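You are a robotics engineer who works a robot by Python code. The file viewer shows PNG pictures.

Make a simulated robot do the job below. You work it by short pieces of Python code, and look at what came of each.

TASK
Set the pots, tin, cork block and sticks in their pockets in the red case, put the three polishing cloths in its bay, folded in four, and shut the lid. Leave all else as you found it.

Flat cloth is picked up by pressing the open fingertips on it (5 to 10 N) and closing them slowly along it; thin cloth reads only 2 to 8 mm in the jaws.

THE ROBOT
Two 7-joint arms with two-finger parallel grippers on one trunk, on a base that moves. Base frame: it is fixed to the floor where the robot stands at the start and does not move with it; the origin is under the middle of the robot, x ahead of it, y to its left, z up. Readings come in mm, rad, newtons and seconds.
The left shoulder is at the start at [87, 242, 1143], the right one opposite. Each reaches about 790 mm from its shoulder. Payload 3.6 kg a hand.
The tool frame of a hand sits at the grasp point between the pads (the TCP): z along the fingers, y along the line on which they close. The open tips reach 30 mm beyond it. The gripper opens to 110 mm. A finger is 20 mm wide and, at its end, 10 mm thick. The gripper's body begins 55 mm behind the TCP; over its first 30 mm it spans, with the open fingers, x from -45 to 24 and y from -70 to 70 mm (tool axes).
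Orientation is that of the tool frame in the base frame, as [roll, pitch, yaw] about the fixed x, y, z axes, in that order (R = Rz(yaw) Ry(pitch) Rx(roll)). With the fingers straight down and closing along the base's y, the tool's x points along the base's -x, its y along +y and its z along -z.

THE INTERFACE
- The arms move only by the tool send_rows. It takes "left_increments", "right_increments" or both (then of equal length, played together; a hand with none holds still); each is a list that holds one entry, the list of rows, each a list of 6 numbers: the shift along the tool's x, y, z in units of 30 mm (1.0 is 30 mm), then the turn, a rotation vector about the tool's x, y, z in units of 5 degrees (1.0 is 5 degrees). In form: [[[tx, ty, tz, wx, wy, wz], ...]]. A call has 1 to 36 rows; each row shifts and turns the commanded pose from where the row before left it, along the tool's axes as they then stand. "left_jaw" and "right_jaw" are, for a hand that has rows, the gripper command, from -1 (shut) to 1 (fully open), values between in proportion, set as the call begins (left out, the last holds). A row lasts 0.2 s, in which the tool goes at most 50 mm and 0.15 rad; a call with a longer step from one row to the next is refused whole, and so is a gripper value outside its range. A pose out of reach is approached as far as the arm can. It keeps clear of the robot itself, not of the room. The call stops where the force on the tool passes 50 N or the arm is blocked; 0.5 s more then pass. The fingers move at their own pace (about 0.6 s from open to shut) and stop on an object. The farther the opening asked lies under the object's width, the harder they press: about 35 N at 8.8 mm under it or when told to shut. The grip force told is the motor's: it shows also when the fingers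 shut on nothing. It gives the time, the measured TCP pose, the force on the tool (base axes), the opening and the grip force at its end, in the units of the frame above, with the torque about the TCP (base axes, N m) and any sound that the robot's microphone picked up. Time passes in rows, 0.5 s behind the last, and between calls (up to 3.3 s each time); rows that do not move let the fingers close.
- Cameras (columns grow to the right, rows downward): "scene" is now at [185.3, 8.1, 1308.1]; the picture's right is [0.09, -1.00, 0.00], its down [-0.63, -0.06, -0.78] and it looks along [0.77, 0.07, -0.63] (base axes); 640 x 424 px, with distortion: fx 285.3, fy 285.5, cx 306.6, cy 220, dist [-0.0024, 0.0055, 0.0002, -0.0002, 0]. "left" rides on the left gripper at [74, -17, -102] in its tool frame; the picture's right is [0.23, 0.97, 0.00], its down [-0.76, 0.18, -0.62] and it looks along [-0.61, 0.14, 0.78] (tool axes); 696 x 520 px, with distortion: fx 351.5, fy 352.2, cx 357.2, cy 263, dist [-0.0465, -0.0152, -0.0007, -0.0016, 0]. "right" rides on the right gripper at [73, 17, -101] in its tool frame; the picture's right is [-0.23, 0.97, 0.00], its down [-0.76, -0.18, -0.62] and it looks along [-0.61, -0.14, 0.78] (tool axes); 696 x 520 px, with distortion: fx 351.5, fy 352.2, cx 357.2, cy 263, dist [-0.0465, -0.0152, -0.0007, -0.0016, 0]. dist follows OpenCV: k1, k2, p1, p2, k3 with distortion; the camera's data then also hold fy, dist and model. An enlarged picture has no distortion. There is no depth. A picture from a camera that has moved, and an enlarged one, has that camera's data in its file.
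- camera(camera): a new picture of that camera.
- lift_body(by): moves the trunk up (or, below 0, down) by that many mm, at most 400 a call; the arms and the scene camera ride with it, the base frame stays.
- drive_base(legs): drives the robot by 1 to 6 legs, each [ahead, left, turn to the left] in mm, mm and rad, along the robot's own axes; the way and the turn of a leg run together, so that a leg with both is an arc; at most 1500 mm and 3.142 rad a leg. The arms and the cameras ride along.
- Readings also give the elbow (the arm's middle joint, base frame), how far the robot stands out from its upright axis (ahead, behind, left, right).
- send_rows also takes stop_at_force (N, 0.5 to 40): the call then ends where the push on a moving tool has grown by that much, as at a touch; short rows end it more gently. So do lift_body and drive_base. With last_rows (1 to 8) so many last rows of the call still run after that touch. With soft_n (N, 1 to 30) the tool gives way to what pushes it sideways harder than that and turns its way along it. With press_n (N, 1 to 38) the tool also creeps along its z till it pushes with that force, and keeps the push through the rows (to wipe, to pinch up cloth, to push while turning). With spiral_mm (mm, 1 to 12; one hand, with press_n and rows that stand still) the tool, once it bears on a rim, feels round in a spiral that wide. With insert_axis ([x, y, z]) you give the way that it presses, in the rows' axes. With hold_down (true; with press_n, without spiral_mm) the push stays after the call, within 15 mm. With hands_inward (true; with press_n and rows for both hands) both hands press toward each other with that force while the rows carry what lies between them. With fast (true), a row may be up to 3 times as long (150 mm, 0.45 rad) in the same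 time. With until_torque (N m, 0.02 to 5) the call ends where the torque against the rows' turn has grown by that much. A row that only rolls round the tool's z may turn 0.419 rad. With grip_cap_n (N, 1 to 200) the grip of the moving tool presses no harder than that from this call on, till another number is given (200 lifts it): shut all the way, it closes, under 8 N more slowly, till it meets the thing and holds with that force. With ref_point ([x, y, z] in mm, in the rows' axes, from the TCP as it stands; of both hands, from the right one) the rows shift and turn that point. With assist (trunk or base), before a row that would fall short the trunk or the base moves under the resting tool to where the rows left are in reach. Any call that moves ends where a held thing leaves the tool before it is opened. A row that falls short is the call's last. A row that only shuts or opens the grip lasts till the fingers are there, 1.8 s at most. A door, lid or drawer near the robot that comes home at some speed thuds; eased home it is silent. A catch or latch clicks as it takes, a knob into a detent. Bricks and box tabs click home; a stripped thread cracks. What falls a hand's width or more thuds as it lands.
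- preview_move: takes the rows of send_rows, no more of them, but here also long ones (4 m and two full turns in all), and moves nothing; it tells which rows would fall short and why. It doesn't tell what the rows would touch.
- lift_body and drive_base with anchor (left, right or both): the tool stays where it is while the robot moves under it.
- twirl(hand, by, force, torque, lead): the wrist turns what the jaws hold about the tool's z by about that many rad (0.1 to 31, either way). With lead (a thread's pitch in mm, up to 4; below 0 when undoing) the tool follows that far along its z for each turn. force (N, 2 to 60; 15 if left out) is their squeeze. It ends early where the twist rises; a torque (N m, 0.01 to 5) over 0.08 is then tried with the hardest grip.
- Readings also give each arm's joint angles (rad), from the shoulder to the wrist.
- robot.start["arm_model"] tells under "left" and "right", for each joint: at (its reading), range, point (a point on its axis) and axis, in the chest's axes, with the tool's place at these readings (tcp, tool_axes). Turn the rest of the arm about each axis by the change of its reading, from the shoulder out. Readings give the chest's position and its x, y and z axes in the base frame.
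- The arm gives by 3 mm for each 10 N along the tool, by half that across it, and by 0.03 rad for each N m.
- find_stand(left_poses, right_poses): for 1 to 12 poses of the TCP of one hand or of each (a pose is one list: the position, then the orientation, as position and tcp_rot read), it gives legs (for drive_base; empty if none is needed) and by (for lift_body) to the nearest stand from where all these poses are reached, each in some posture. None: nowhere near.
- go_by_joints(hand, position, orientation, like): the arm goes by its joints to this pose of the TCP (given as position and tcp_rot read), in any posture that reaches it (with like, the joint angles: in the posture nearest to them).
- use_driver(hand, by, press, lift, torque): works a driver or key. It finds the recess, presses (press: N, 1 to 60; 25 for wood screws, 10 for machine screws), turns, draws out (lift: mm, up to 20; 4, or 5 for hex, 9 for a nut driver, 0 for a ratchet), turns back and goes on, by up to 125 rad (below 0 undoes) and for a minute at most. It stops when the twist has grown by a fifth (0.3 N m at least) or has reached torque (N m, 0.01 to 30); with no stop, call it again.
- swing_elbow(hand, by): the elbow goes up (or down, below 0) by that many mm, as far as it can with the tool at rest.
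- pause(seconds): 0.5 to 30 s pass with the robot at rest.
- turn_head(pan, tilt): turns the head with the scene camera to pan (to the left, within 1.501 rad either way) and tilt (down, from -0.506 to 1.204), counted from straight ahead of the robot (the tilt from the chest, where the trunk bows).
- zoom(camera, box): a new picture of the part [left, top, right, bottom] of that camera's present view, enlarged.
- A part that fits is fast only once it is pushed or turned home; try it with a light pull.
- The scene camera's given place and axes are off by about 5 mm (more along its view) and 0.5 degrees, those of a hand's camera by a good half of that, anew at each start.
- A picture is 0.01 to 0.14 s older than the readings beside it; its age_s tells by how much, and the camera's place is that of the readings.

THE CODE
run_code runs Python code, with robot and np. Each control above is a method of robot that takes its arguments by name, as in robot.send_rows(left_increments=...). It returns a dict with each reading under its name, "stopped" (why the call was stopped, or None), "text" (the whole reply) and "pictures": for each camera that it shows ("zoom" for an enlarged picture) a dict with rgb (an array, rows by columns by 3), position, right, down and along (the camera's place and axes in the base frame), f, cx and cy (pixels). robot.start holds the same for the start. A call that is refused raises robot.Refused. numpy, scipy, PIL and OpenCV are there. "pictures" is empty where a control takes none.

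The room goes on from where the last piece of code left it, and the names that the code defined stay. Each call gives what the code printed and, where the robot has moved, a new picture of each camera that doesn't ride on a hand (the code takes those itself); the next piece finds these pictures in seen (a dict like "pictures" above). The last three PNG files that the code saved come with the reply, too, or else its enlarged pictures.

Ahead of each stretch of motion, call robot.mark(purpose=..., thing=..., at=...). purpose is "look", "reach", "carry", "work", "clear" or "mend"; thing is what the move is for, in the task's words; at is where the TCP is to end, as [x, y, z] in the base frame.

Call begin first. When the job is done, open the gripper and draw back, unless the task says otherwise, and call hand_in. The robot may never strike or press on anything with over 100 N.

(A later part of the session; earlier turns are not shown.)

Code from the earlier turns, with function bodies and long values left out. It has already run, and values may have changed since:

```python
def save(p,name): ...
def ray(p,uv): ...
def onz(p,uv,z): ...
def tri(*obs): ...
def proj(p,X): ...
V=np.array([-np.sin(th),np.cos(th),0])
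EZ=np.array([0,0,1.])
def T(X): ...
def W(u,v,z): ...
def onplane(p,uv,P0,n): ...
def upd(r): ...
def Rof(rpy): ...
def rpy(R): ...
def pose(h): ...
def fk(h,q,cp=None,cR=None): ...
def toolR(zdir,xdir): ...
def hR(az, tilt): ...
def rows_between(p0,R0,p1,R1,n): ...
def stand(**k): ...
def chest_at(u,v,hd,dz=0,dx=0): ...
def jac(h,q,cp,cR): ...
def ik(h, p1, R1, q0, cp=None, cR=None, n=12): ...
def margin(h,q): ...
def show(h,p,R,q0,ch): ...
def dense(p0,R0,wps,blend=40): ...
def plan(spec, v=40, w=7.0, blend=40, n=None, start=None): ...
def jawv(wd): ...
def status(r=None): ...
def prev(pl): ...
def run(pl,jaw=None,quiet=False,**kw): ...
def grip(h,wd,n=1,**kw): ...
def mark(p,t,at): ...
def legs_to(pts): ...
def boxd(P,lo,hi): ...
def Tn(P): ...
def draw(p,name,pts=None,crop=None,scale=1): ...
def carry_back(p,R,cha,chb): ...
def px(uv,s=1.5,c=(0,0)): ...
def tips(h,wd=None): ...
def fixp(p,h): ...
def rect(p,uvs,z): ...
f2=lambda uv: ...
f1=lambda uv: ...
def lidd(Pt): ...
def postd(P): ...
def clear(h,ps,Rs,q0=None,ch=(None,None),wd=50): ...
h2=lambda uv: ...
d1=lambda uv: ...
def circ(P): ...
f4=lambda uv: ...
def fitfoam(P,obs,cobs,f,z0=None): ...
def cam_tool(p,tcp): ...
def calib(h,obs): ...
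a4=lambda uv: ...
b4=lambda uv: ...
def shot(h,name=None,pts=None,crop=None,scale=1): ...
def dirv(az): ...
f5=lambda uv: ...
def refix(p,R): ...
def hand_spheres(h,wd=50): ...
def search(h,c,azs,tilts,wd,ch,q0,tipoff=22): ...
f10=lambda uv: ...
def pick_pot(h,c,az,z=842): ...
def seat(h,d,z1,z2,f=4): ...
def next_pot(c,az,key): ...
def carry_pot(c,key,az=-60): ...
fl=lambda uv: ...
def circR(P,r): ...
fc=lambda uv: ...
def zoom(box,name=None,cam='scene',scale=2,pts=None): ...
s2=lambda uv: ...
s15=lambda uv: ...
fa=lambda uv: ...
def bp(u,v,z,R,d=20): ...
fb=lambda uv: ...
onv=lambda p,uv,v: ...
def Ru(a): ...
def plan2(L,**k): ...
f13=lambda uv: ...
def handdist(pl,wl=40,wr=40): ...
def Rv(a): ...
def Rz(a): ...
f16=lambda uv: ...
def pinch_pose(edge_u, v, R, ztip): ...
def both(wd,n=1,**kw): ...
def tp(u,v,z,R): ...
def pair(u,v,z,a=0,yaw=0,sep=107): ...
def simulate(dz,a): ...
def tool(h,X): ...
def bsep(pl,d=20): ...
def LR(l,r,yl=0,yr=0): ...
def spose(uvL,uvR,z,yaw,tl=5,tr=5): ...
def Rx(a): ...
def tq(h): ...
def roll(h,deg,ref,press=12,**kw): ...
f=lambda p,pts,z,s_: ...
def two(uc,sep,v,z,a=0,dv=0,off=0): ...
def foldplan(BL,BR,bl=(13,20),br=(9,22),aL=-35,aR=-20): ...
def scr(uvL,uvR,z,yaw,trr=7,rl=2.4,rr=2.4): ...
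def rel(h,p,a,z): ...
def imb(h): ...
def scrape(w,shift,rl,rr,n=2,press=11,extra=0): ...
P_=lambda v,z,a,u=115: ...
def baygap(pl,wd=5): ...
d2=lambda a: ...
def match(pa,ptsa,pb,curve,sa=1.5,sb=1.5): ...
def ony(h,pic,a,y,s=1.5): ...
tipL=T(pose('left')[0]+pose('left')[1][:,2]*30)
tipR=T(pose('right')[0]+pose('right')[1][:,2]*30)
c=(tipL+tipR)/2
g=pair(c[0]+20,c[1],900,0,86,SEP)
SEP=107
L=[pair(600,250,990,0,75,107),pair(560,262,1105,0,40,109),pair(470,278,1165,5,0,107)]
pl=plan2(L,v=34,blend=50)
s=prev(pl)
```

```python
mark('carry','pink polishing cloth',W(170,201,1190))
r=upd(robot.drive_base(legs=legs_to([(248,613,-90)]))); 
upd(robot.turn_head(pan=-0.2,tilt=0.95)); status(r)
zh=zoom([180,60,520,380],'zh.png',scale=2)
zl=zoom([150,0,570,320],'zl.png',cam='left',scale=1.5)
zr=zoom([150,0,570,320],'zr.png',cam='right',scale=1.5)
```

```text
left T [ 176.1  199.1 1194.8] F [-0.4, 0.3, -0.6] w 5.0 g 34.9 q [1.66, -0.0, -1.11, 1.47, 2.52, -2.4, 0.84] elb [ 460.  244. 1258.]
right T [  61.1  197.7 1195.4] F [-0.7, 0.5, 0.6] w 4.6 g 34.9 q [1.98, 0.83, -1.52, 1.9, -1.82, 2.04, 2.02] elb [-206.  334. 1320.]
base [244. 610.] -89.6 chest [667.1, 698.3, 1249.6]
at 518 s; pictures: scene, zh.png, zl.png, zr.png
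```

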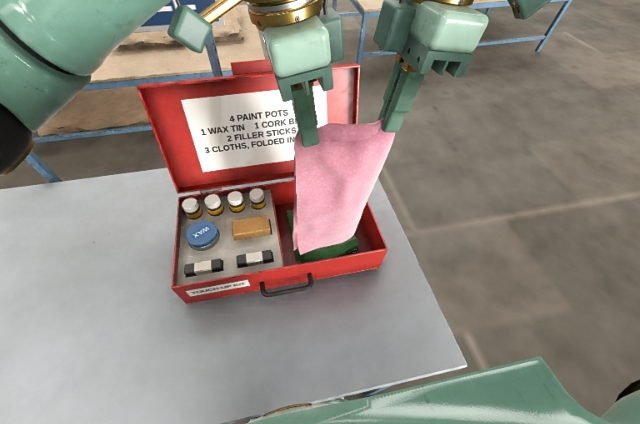

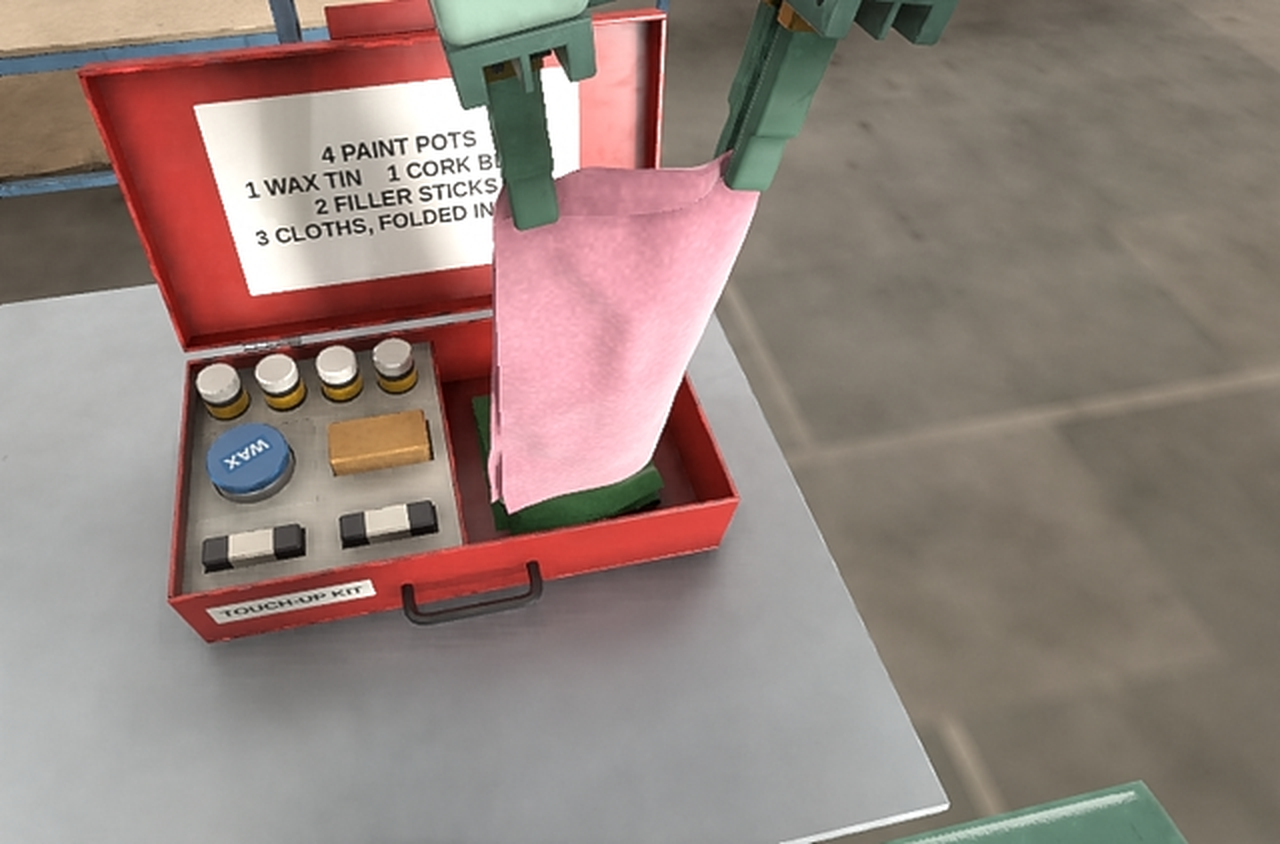

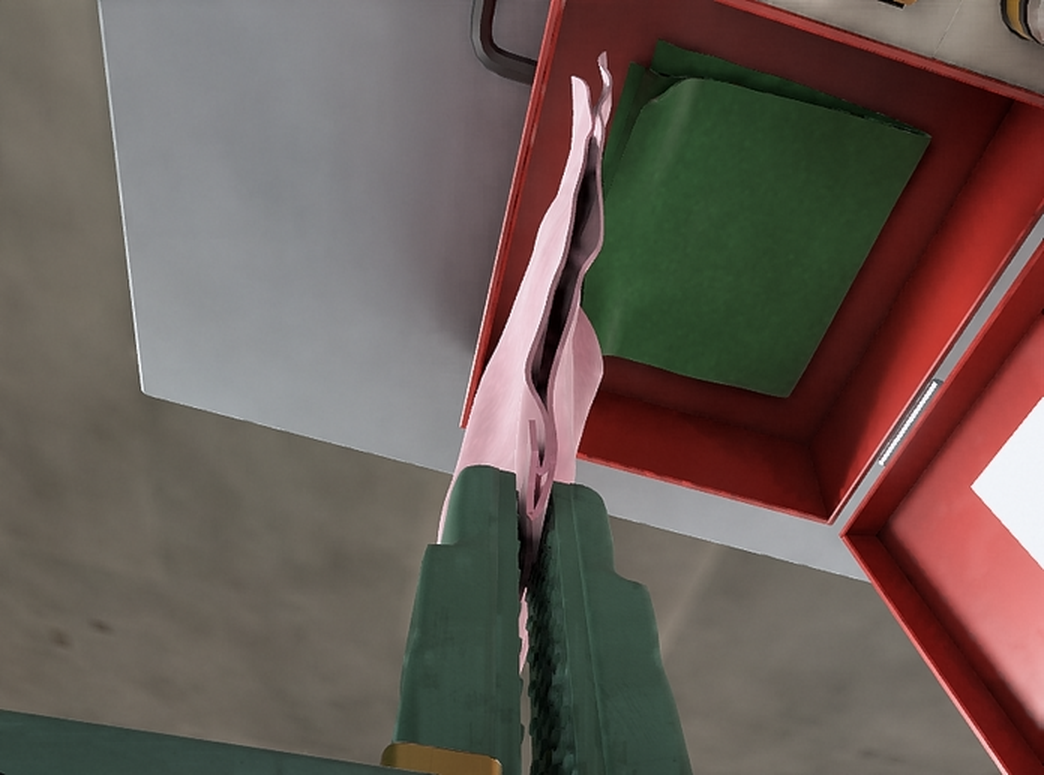

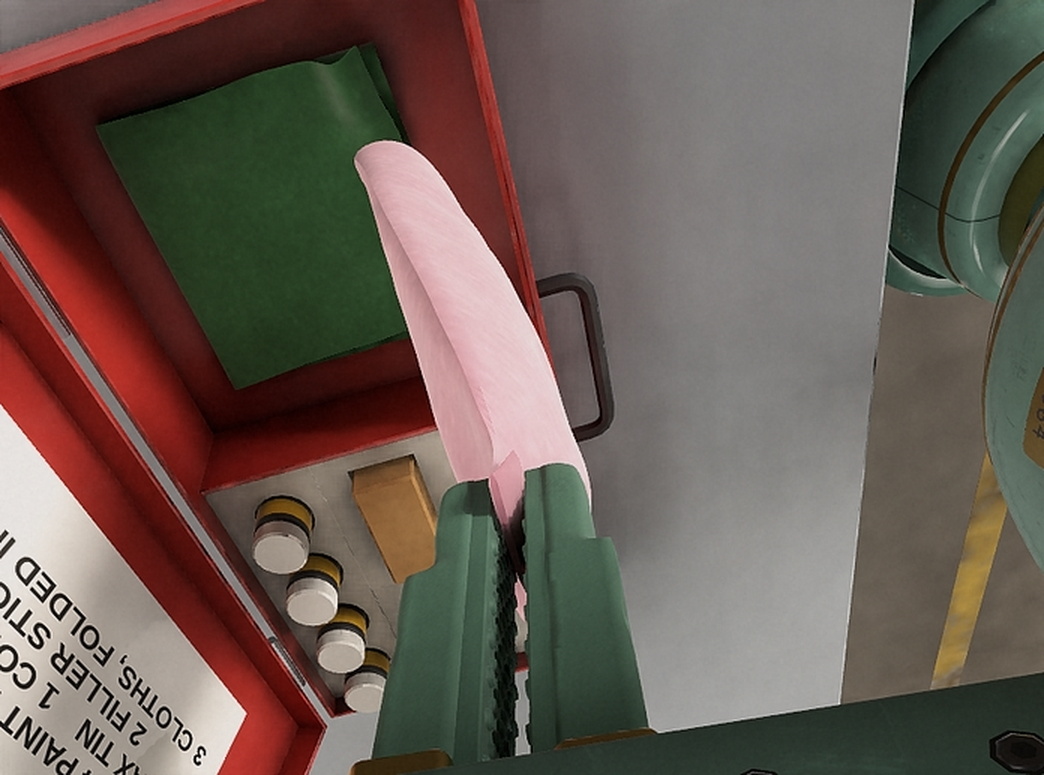

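```python
for nm,a,b in [('front layer',(508,513),(572,77)),('back layer',(493,503),(604,53))]:
    X,e=tri((zh,px(a,2)),(zl,px(b))); print(nm,T(X).round(),e)
X,e=tri((zh,px((651,463),2)),(zr,px((357,155)))); print('crease',T(X).round(),e)
# green corners
for nm,a,b in [('green back L',(931,135),(237,389)),('green back R',(790,396),(97,125))]:
    X,e=tri((zl,px(a)),(zr,px(b))); print(nm,T(X).round(),e)
for nm,a,b in [('green front R top',(662,480),(355,47)),('green front R low',(663,501),(374,45))]:
    X,e=tri((zh,px(a,2)),(zr,px(b))); print(nm,T(X).round(),e)
print('green FL',f(zl,[(630,63),(660,41),(645,103),(690,78)],803,1.5))
print('rim by left',f(zl,[(462,427),(830,523),(556,20)],879,1.5),'right',f(zr,[(470,5),(545,330),(325,715)],879,1.5),'head',f(zh,[(738,499),(168,601),(188,361)],879,2))
```

```text
front layer [189. 213. 900.] [2.1, 2.1]
back layer [199. 203. 900.] [1.5, 1.5]
crease [ 67. 166. 865.] [6.7, 6.7]
green back L [189.  35. 805.] [0.6, 0.6]
green back R [ 41.  34. 803.] [1.0, 1.0]
green front R top [ 42. 168. 822.] [4.0, 4.0]
green front R low [ 44. 178. 805.] [1.3, 1.3]
green FL [[179, 187], [191, 176], [166, 175], [181, 157]]
rim by left [[5, 227], [7, 0], [199, 224]] right [[29, 225], [170, 228], [425, -1]] head [[11, 225], [441, 225], [440, -4]]
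at 518 s; pictures: none, as the robot has not moved
```

```python
L=[P_(v,z,a,115) for v,z,a in [(203,1140,5),(203,1086,5),(150,1065,2),(98,1034,-2),(62,984,-6),(40,930,-10)]]
pl=plan2(L,v=24,blend=20)
s=prev(pl); print(s,len(pl['left']['rows']),handdist(pl,6,5),baygap(pl,6))
for h in pl: clear(h,pl[h]['p'],pl[h]['R'],wd=6)
assert s.startswith('every')
mark('carry','pink polishing cloth',L[-1][0][0])
run(pl)
zh=zoom([240,150,420,300],'zh.png',scale=2)
zl=zoom([100,0,600,320],'zl.png',cam='left',scale=1.5)
zr=zoom([100,0,600,320],'zr.png',cam='right',scale=1.5)
```

```text
every row is in reach 14 43 [59, 59]
left lid/hand 40 lid/arm 105 case 48 table 132 post 213 | J2 margin 0.22 err 0
right lid/hand 40 lid/arm 105 case 48 table 132 post 285 | J4 margin 0.53 err 0
left T [173.   44.9 960.5] F [-0.8, 0.2, 0.5] w 5.0 g 34.8 q [1.18, -0.18, -0.98, 0.91, 1.3, -1.81, -0.16] elb [ 410.  281. 1120.]
right T [ 56.8  44.8 959.5] F [-0.9, 1.0, 0.6] w 4.6 g 35.6 q [1.48, 0.65, -1.6, 1.45, -2.13, 1.39, 1.99] elb [-159.  293. 1196.]
base [244. 610.] -89.6 chest [667.2, 698.2, 1249.6]
>> left joints allow a turn about the tool's z of: [2.793, -3.316]
>> right joints allow a turn about the tool's z of: [1.396, -5.061]
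at 522 s; pictures: scene, zh.png, zl.png, zr.png
```

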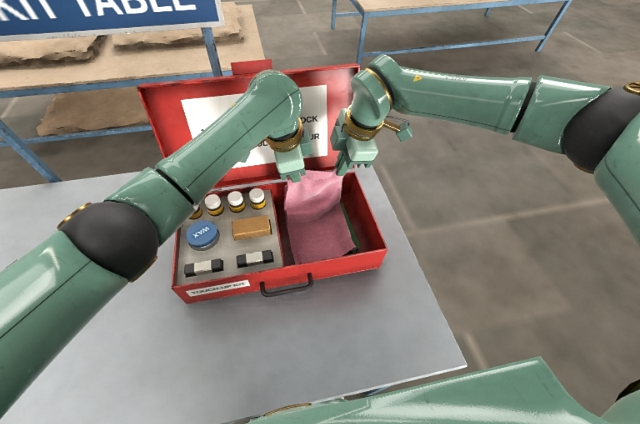

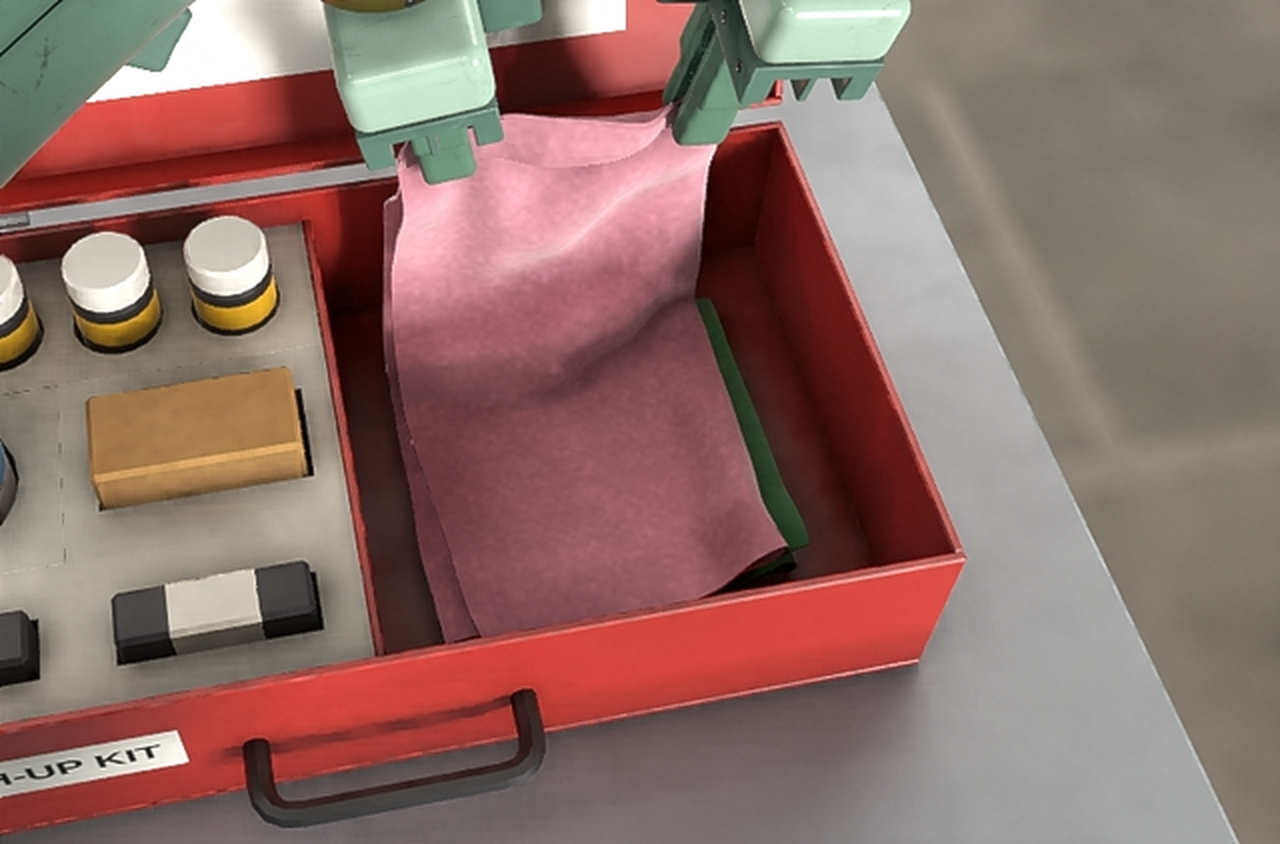

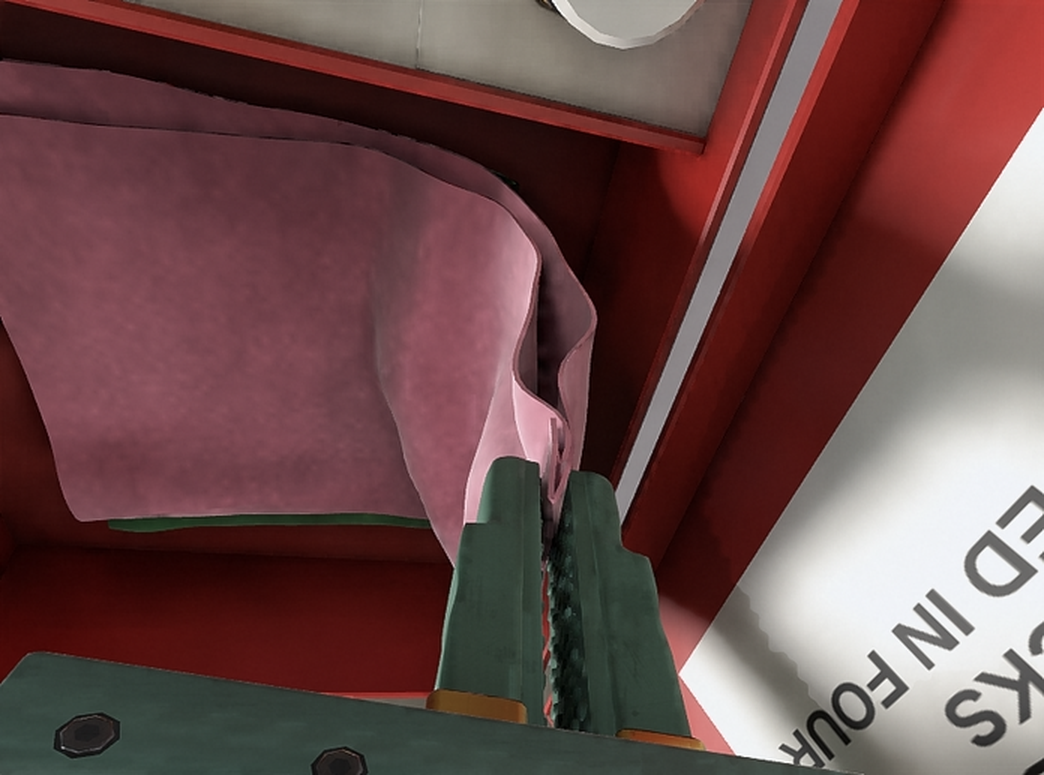

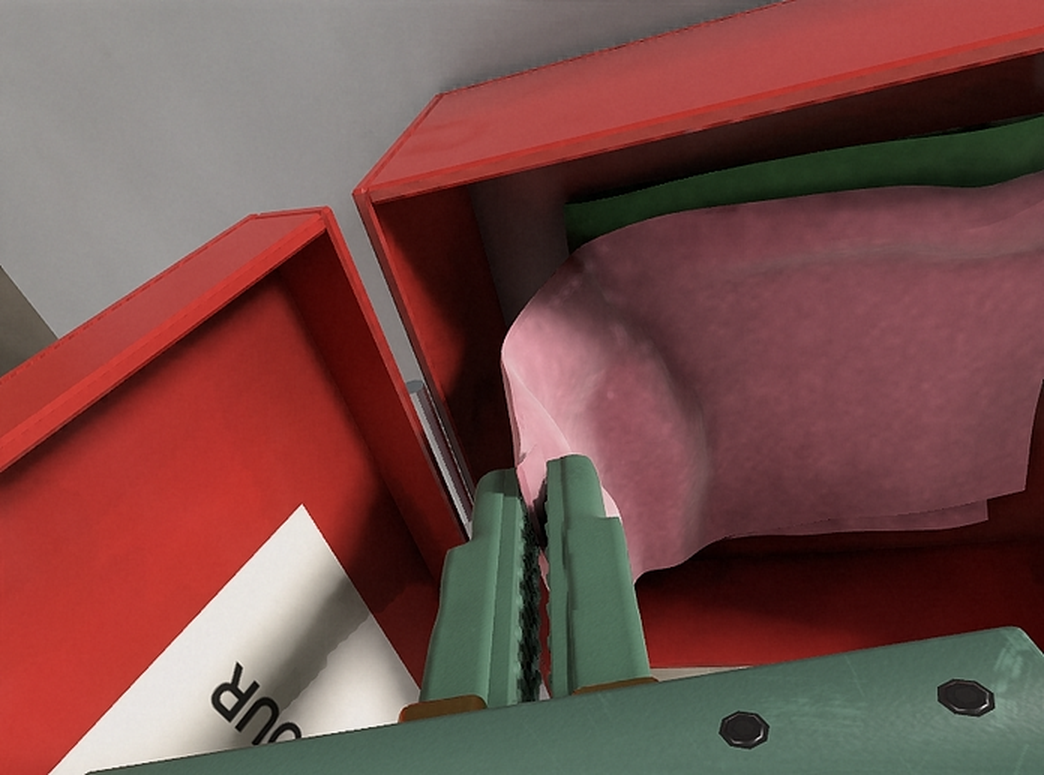

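```python
X,e=tri((zh,px((790,548),2)),(zl,px((77,520)))); print('crease corner',T(X).round(),e)
for z in (805,812): print(z,'open corners',f(zr,[(1025,490),(986,521),(1042,380)],z,1.5),'front edge',f(zl,[(0,318),(40,410)],z,1.5),'head',f(zh,[(446,641),(480,636),(420,480),(405,430)],z,2))
print('crease side',f(zh,[(700,310),(750,480)],815,2))
```

```text
crease corner [ 55. 182. 827.] [0.1, 0.1]
805 open corners [[179, 203], [195, 192], [127, 195]] front edge [[123, 194], [88, 192]] head [[197, 185], [183, 185], [195, 106], [197, 79]]
812 open corners [[173, 199], [189, 189], [123, 191]] front edge [[127, 191], [93, 189]] head [[198, 188], [184, 189], [195, 111], [197, 84]]
crease side [[54, 47], [58, 140]]
at 522 s; pictures: none, as the robot has not moved
```

```python
L=[pair(u,v,z,a,y,SEP) for u,v,z,a,y in [(116,79,915,-10,1),(117,121,884,-11,2),(118,146,858,-12,3),(118,156,840,-12,3)]]
pl=plan2(L,v=22,blend=20)
s=prev(pl); print(s,len(pl['left']['rows']),handdist(pl,32,32),baygap(pl,32))
assert s.startswith('every')
mark('work','pink polishing cloth',L[-1][0][0])
run(pl)
zh=zoom([240,170,420,310],'zh.png',scale=1.5)
zl=zoom([100,0,600,320],'zl.png',cam='left',scale=1.5)
zr=zoom([100,0,600,320],'zr.png',cam='right',scale=1.5)
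```

```text
every row is in reach 9 44 [23, 27]
left T [175.7 165.6 868.4] F [-0.6, 0.4, 0.4] w 5.0 g 34.9 q [0.84, -0.0, -1.16, 1.42, 1.13, -1.85, 0.2] elb [ 459.  335. 1028.]
right T [ 59.2 160.  868.9] F [-1.0, 1.0, 0.5] w 4.6 g 35.0 q [1.25, 0.82, -1.68, 1.85, -2.42, 1.2, 2.33] elb [-204.  341. 1151.]
base [244. 610.] -89.6 chest [667.3, 698.5, 1250.2]
>> left joints allow a turn about the tool's z of: [3.316, -1.92]
>> right joints allow a turn about the tool's z of: [1.047, -5.934]
at 524 s; pictures: scene, zh.png, zl.png, zr.png
```

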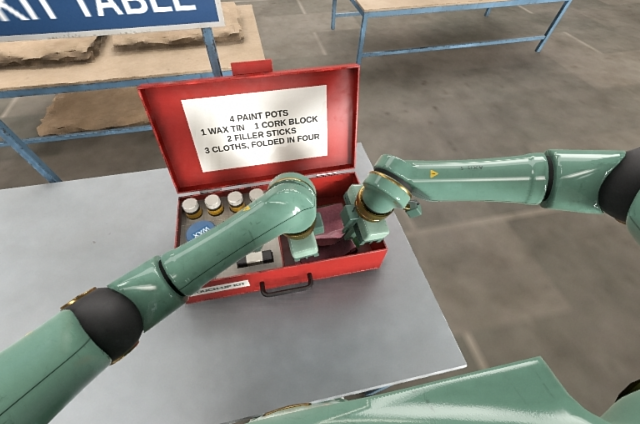

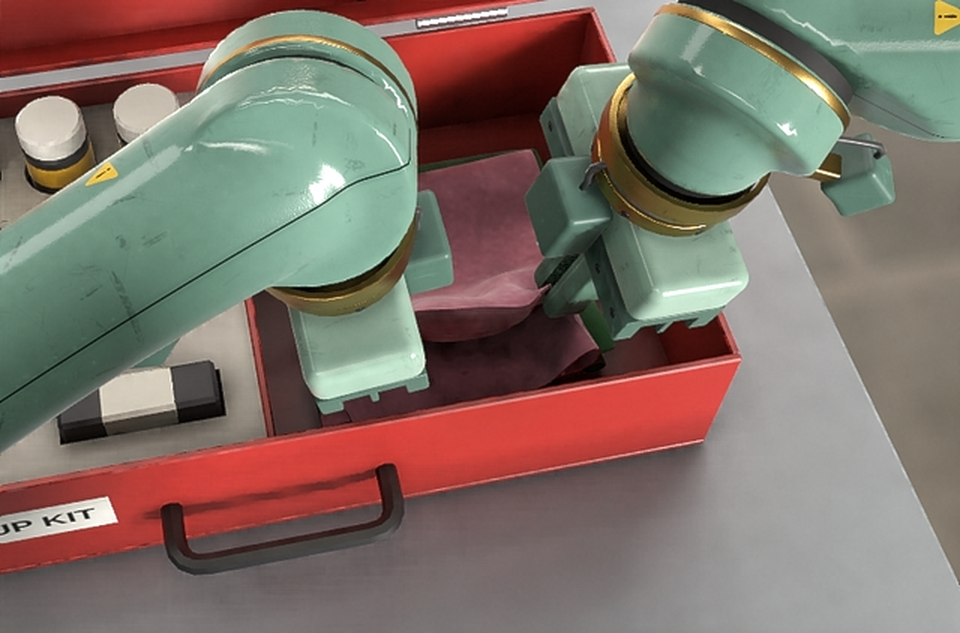

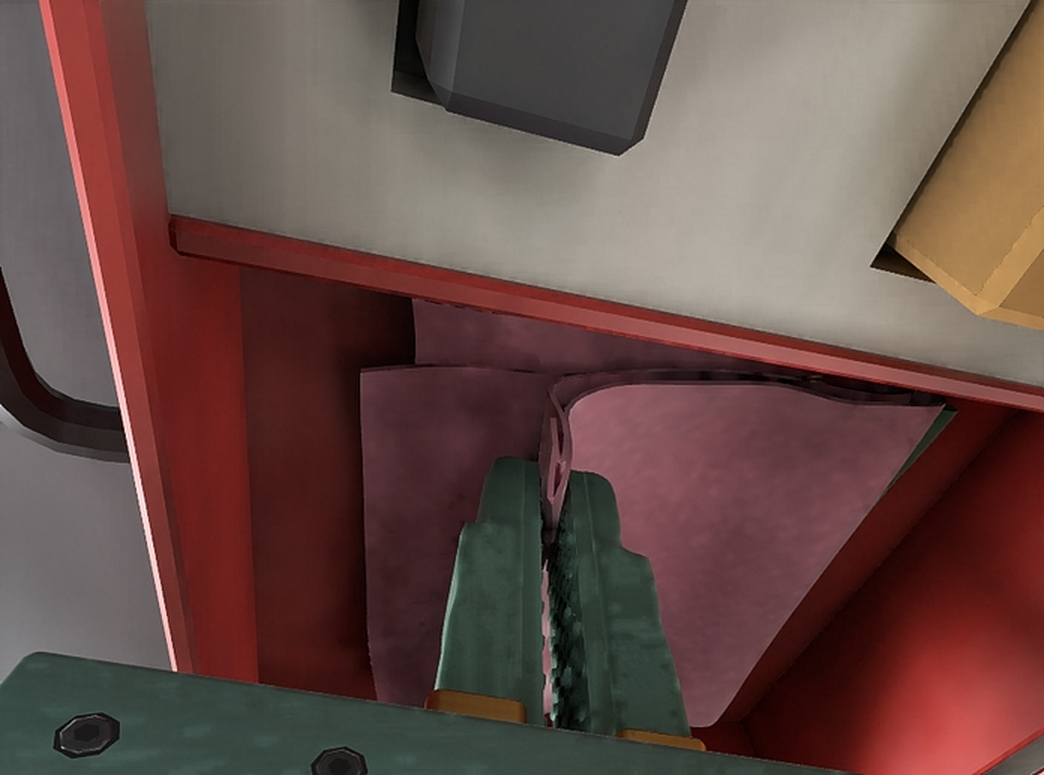

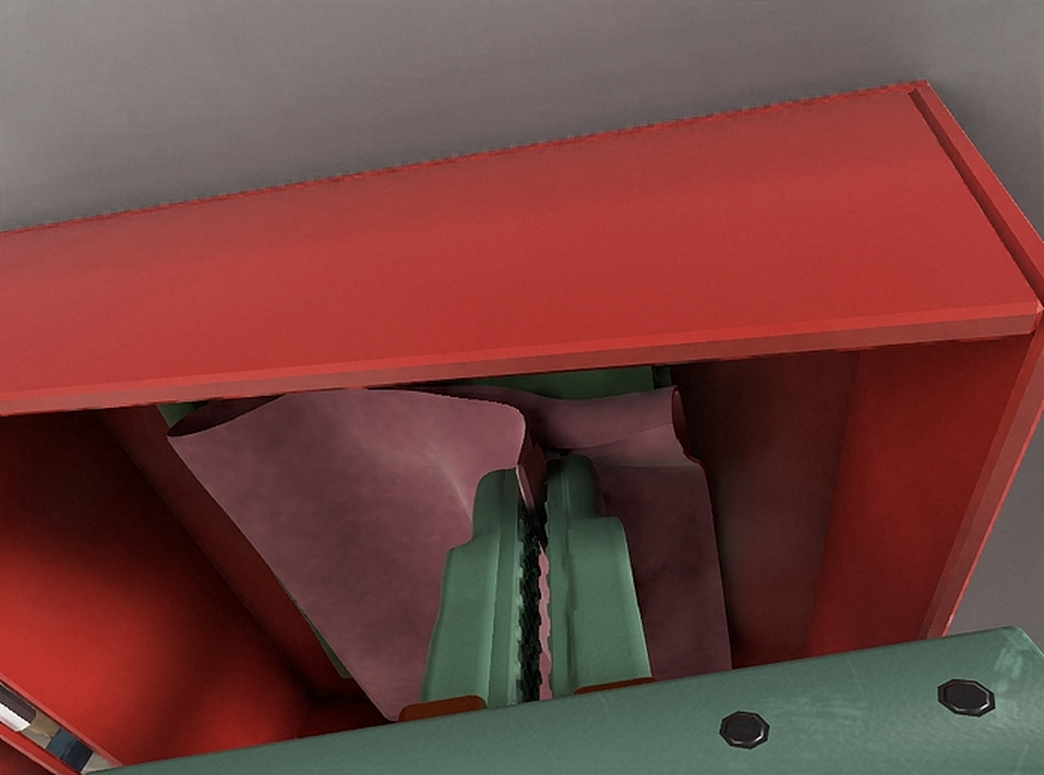

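```python
def retreat():
    w={}
    for h,end in (('left',(W(380,260,1030),hR(-150,15))),('right',(W(-30,250,1030),hR(-370,20)))):
        p,R=pose(h); w[h]=[(p+EZ*30+V*8,R),(p+EZ*110+V*20,R),end]
    return w
w=retreat(); pl=plan(w,v=34,blend=25)
s=prev(pl); print(s,baygap(pl,32),handdist(pl,32,32)); assert s.startswith('every')
mark('clear','pink polishing cloth',w['left'][-1][0])
both(32,1)
run(pl)
zh=zoom([260,175,400,290],'zh.png',scale=2)
zr=zoom([0,0,696,380],'zr.png',cam='right',scale=1.5)
```

```text
every row is in reach [22, 27] 44
left T [ 380.6  262.1 1028.9] F [-1.0, 0.4, 0.1] w 31.7 g 0.1 q [0.89, 0.71, -0.86, 2.39, 1.98, -2.27, 1.13] elb [ 673.  363. 1085.]
right T [ -29.7  250.  1029.8] F [-0.6, 1.2, 0.6] w 31.7 g 0.1 q [1.48, 1.38, -1.52, 2.26, -1.9, 1.41, 2.18] elb [-297.  467. 1233.]
base [244. 610.] -89.6 chest [667.4, 698.4, 1249.2]
>> left joints allow a turn about the tool's z of: [4.363, -1.92]
>> right joints allow a turn about the tool's z of: [0.698, -5.061]
at 527 s; pictures: scene, zh.png, zr.png
```

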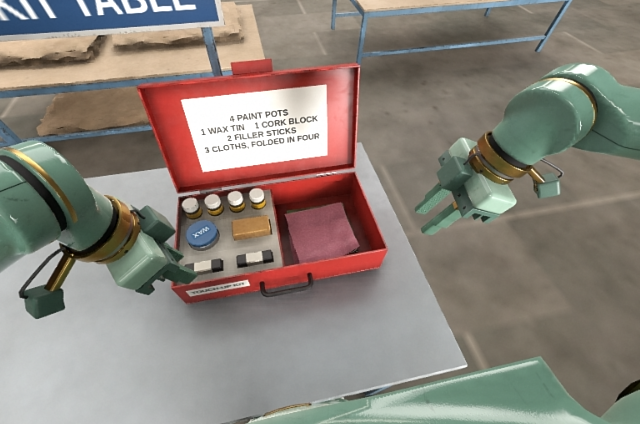

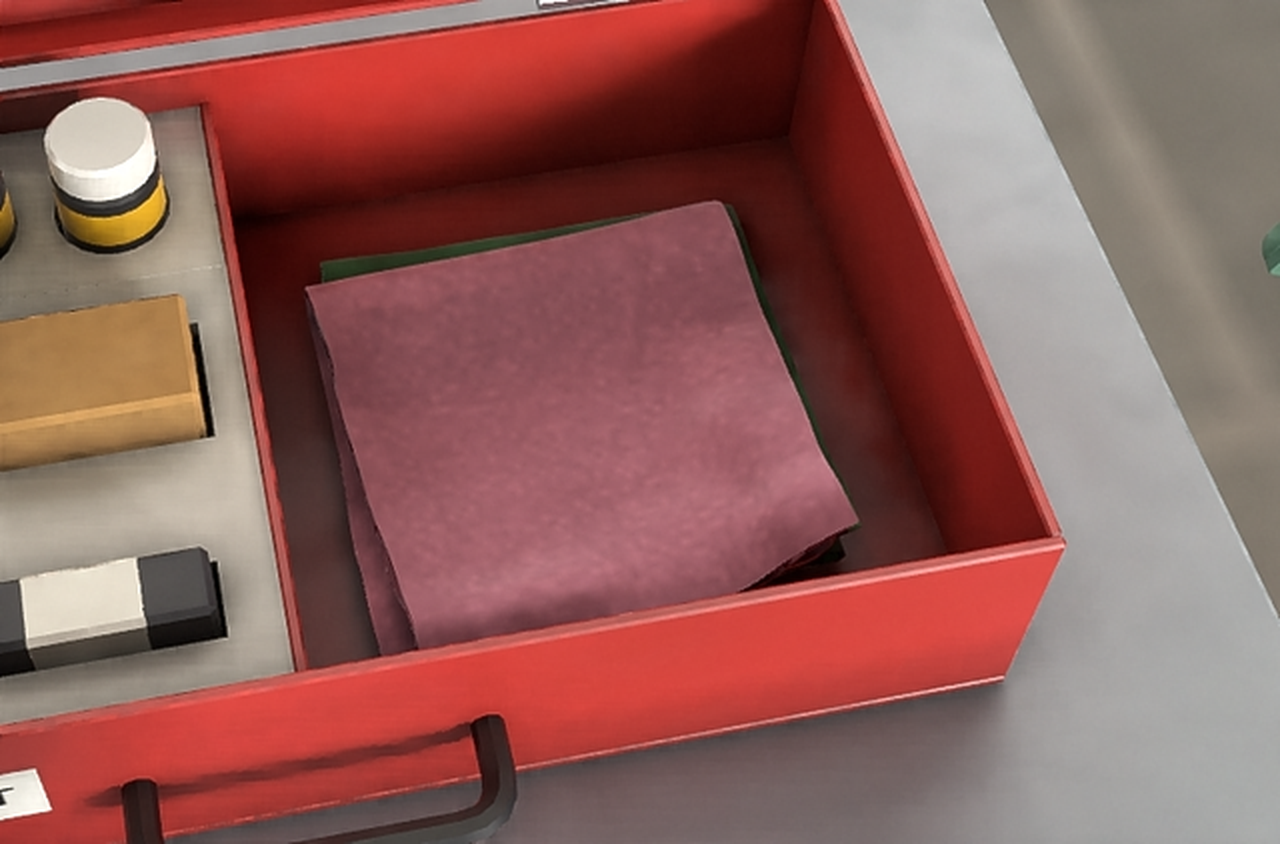

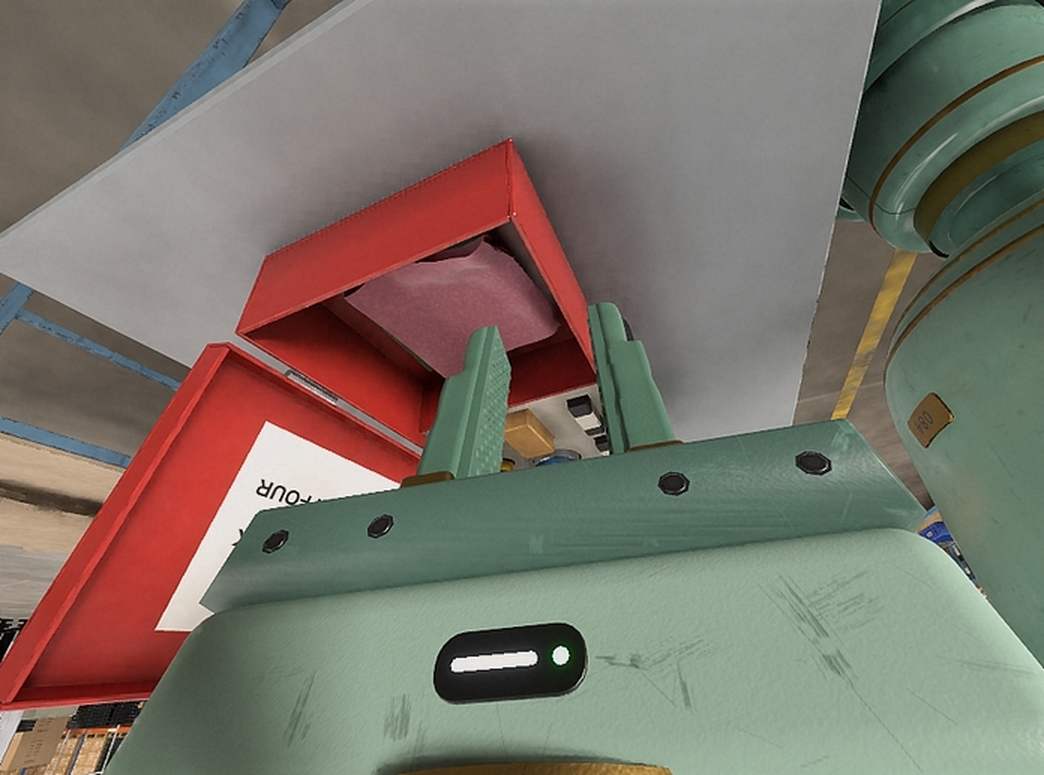

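```python
zr=zoom([215,95,405,205],'zr.png',cam='right',scale=1.5)
zl=zoom([0,0,696,380],'zl.png',cam='left',scale=1.5)
print(f(zh,[(305,288),(720,202),(856,524),(415,645)],822,2))
```

```text
[[202, 53], [54, 44], [46, 178], [189, 192]]
at 527 s; pictures: zr.png, zl.png
```

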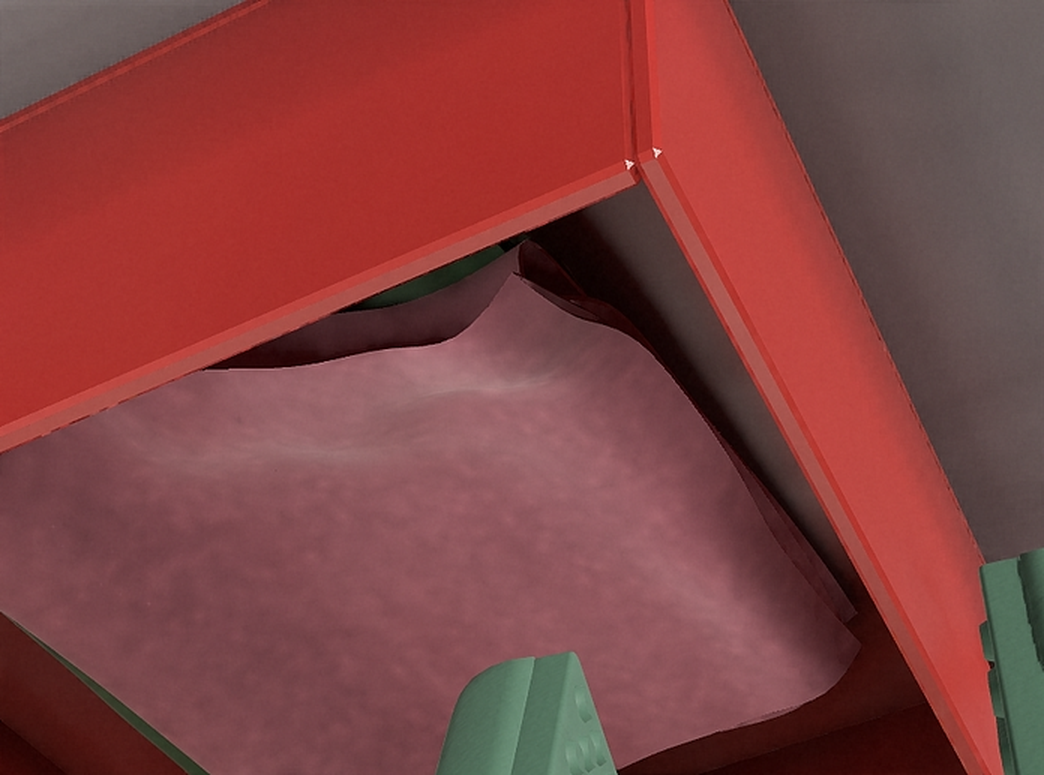

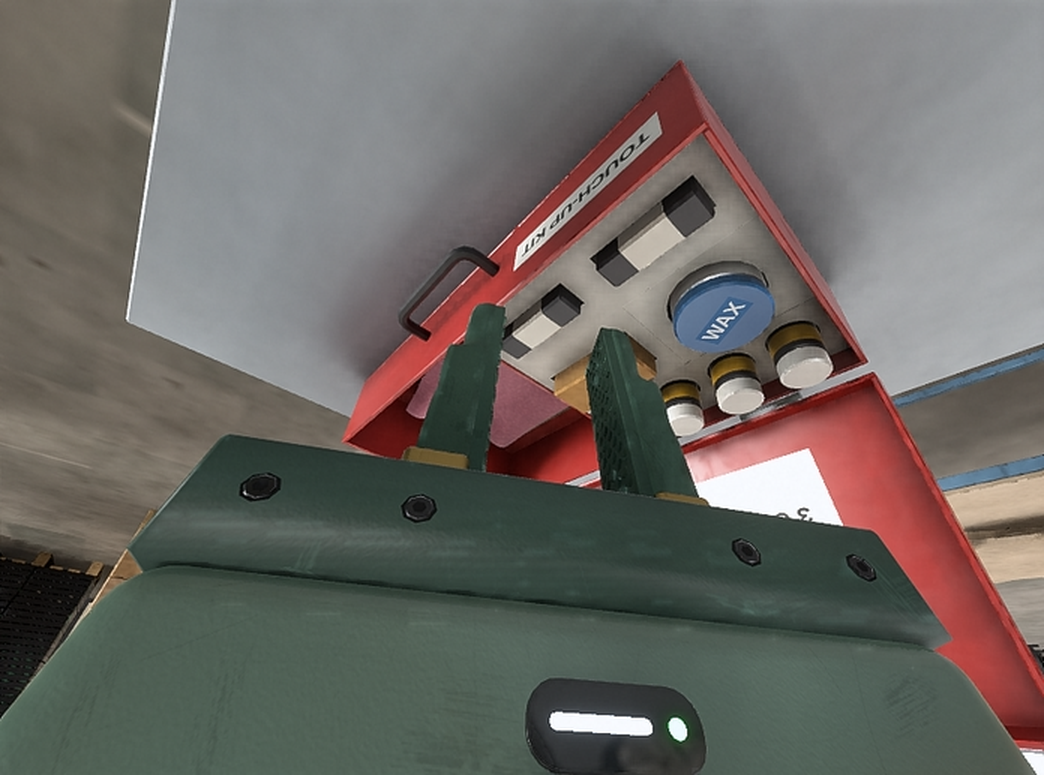

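```python
mark('reach','white polishing cloth',W(1007,349,830))
r=upd(robot.drive_base(legs=legs_to([(595,686,-90)])))
upd(robot.turn_head(pan=0.3,tilt=0.85)); status(r)
zh=zoom([100,210,210,310],'zh.png',scale=2)
```

```text
left T [ 721.8  340.9 1029. ] F [-0.8, 0.5, 0.3] w 31.7 g 0.0 q [0.9, 0.7, -0.86, 2.38, 1.98, -2.27, 1.13] elb [1015.  443. 1085.]
right T [ 311.7  327.3 1029.8] F [-0.8, 1.1, 0.9] w 31.7 g 0.1 q [1.48, 1.38, -1.52, 2.26, -1.9, 1.41, 2.18] elb [  44.  544. 1233.]
base [590. 688.] -89.8 chest [995.2, 818.7, 1249.2]
at 531 s; pictures: scene, zh.png
```

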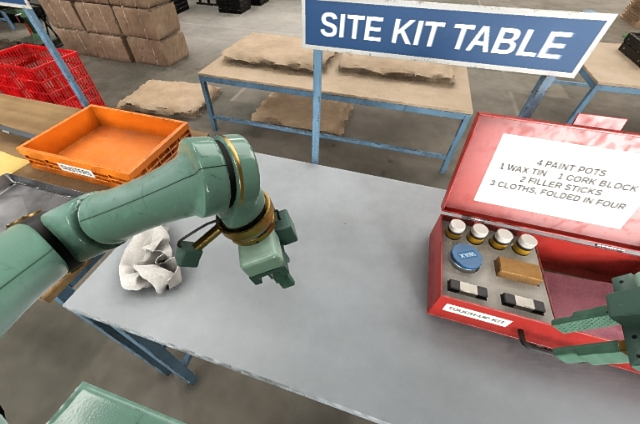

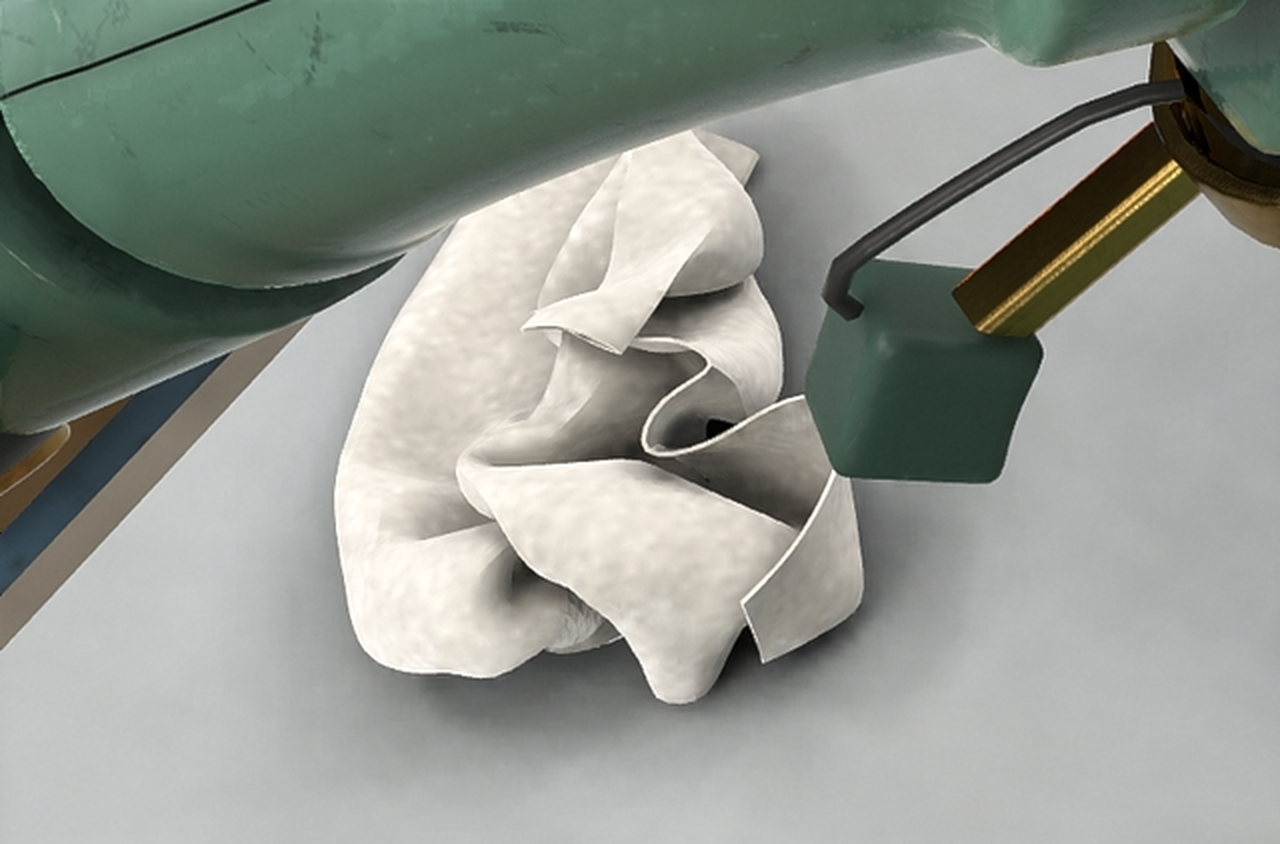

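```python
for z in (799,815,825,835): print(z,f(zh,[(742,601),(800,535),(835,475),(763,661),(860,605),(620,352),(525,328)],z,2))
zh2=zoom([140,245,195,300],'zh2.png',scale=2)
```

```text
799 [[1025, 335], [1022, 312], [1024, 292], [1008, 349], [993, 326], [1111, 274], [1145, 275]]
815 [[1014, 341], [1011, 319], [1013, 299], [998, 355], [983, 332], [1098, 282], [1130, 283]]
825 [[1007, 345], [1004, 323], [1006, 303], [991, 358], [976, 336], [1090, 286], [1122, 288]]
835 [[1000, 348], [997, 327], [999, 308], [984, 362], [970, 340], [1081, 291], [1113, 292]]
at 531 s; pictures: zh2.png
```

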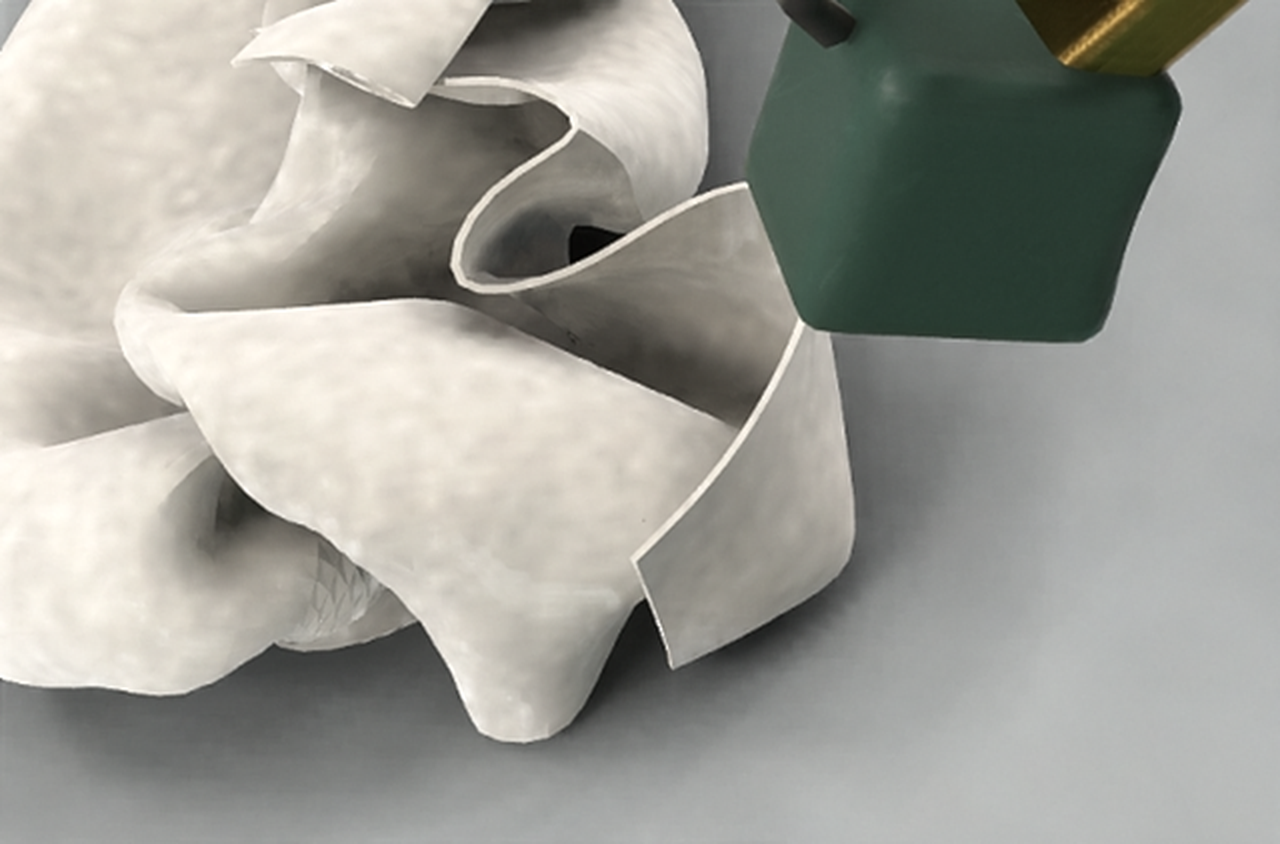

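```python
Rg=hR(-90,0)
wl=[tp(900,338,960,hR(-112,6)),tp(1003,333,885,Rg)]
wr=[(W(470,290,1060),hR(-365,55)),(W(640,230,1030),hR(-360,96))]
pl=plan({'left':wl,'right':wr},v=38,blend=50)
s=prev(pl); print(s,len(pl['left']['rows']),handdist(pl,32,32))
for h in pl: clear(h,pl[h]['p'],pl[h]['R'],wd=32)
pd=plan({'left':wl+[tp(1003,333,801,Rg)]},v=38,blend=50); print(prev(pd))
assert s.startswith('every')
mark('reach','white polishing cloth',W(1003,333,835))
run(pl,jaw={'left':24,'right':24})
zl=zoom([150,30,570,340],'zl.png',cam='left',scale=1.5)
zh=zoom([130,235,215,305],'zh.png',scale=1.5)
```

```text
every row is in reach 12 274
left lid/hand 442 lid/arm 505 case 312 table 89 post 488 | J4 margin 0.11 err 0
right lid/hand 204 lid/arm 209 case 71 table 112 post 376 | J4 margin 0.26 err 0
every row is in reach
left T [1003.4  333.6  914.2] F [-0.2, 0.3, 0.4] w 23.8 g 0.1 q [0.32, 1.31, -0.52, 1.99, 1.73, -1.7, 1.05] elb [1125.  591. 1160.]
right T [ 640.7  230.6 1030.5] F [-0.7, 1.8, 1.8] w 23.8 g 0.0 q [0.77, 0.4, -1.0, 1.51, -0.91, 0.84, 1.28] elb [ 247.  435. 1023.]
base [590. 688.] -89.8 chest [995.2, 818.4, 1248.2]
>> left joints allow a turn about the tool's z of: [4.014, -1.92]
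>> right joints allow a turn about the tool's z of: [3.142, -4.363]
at 534 s; pictures: scene, zl.png, zh.png
```

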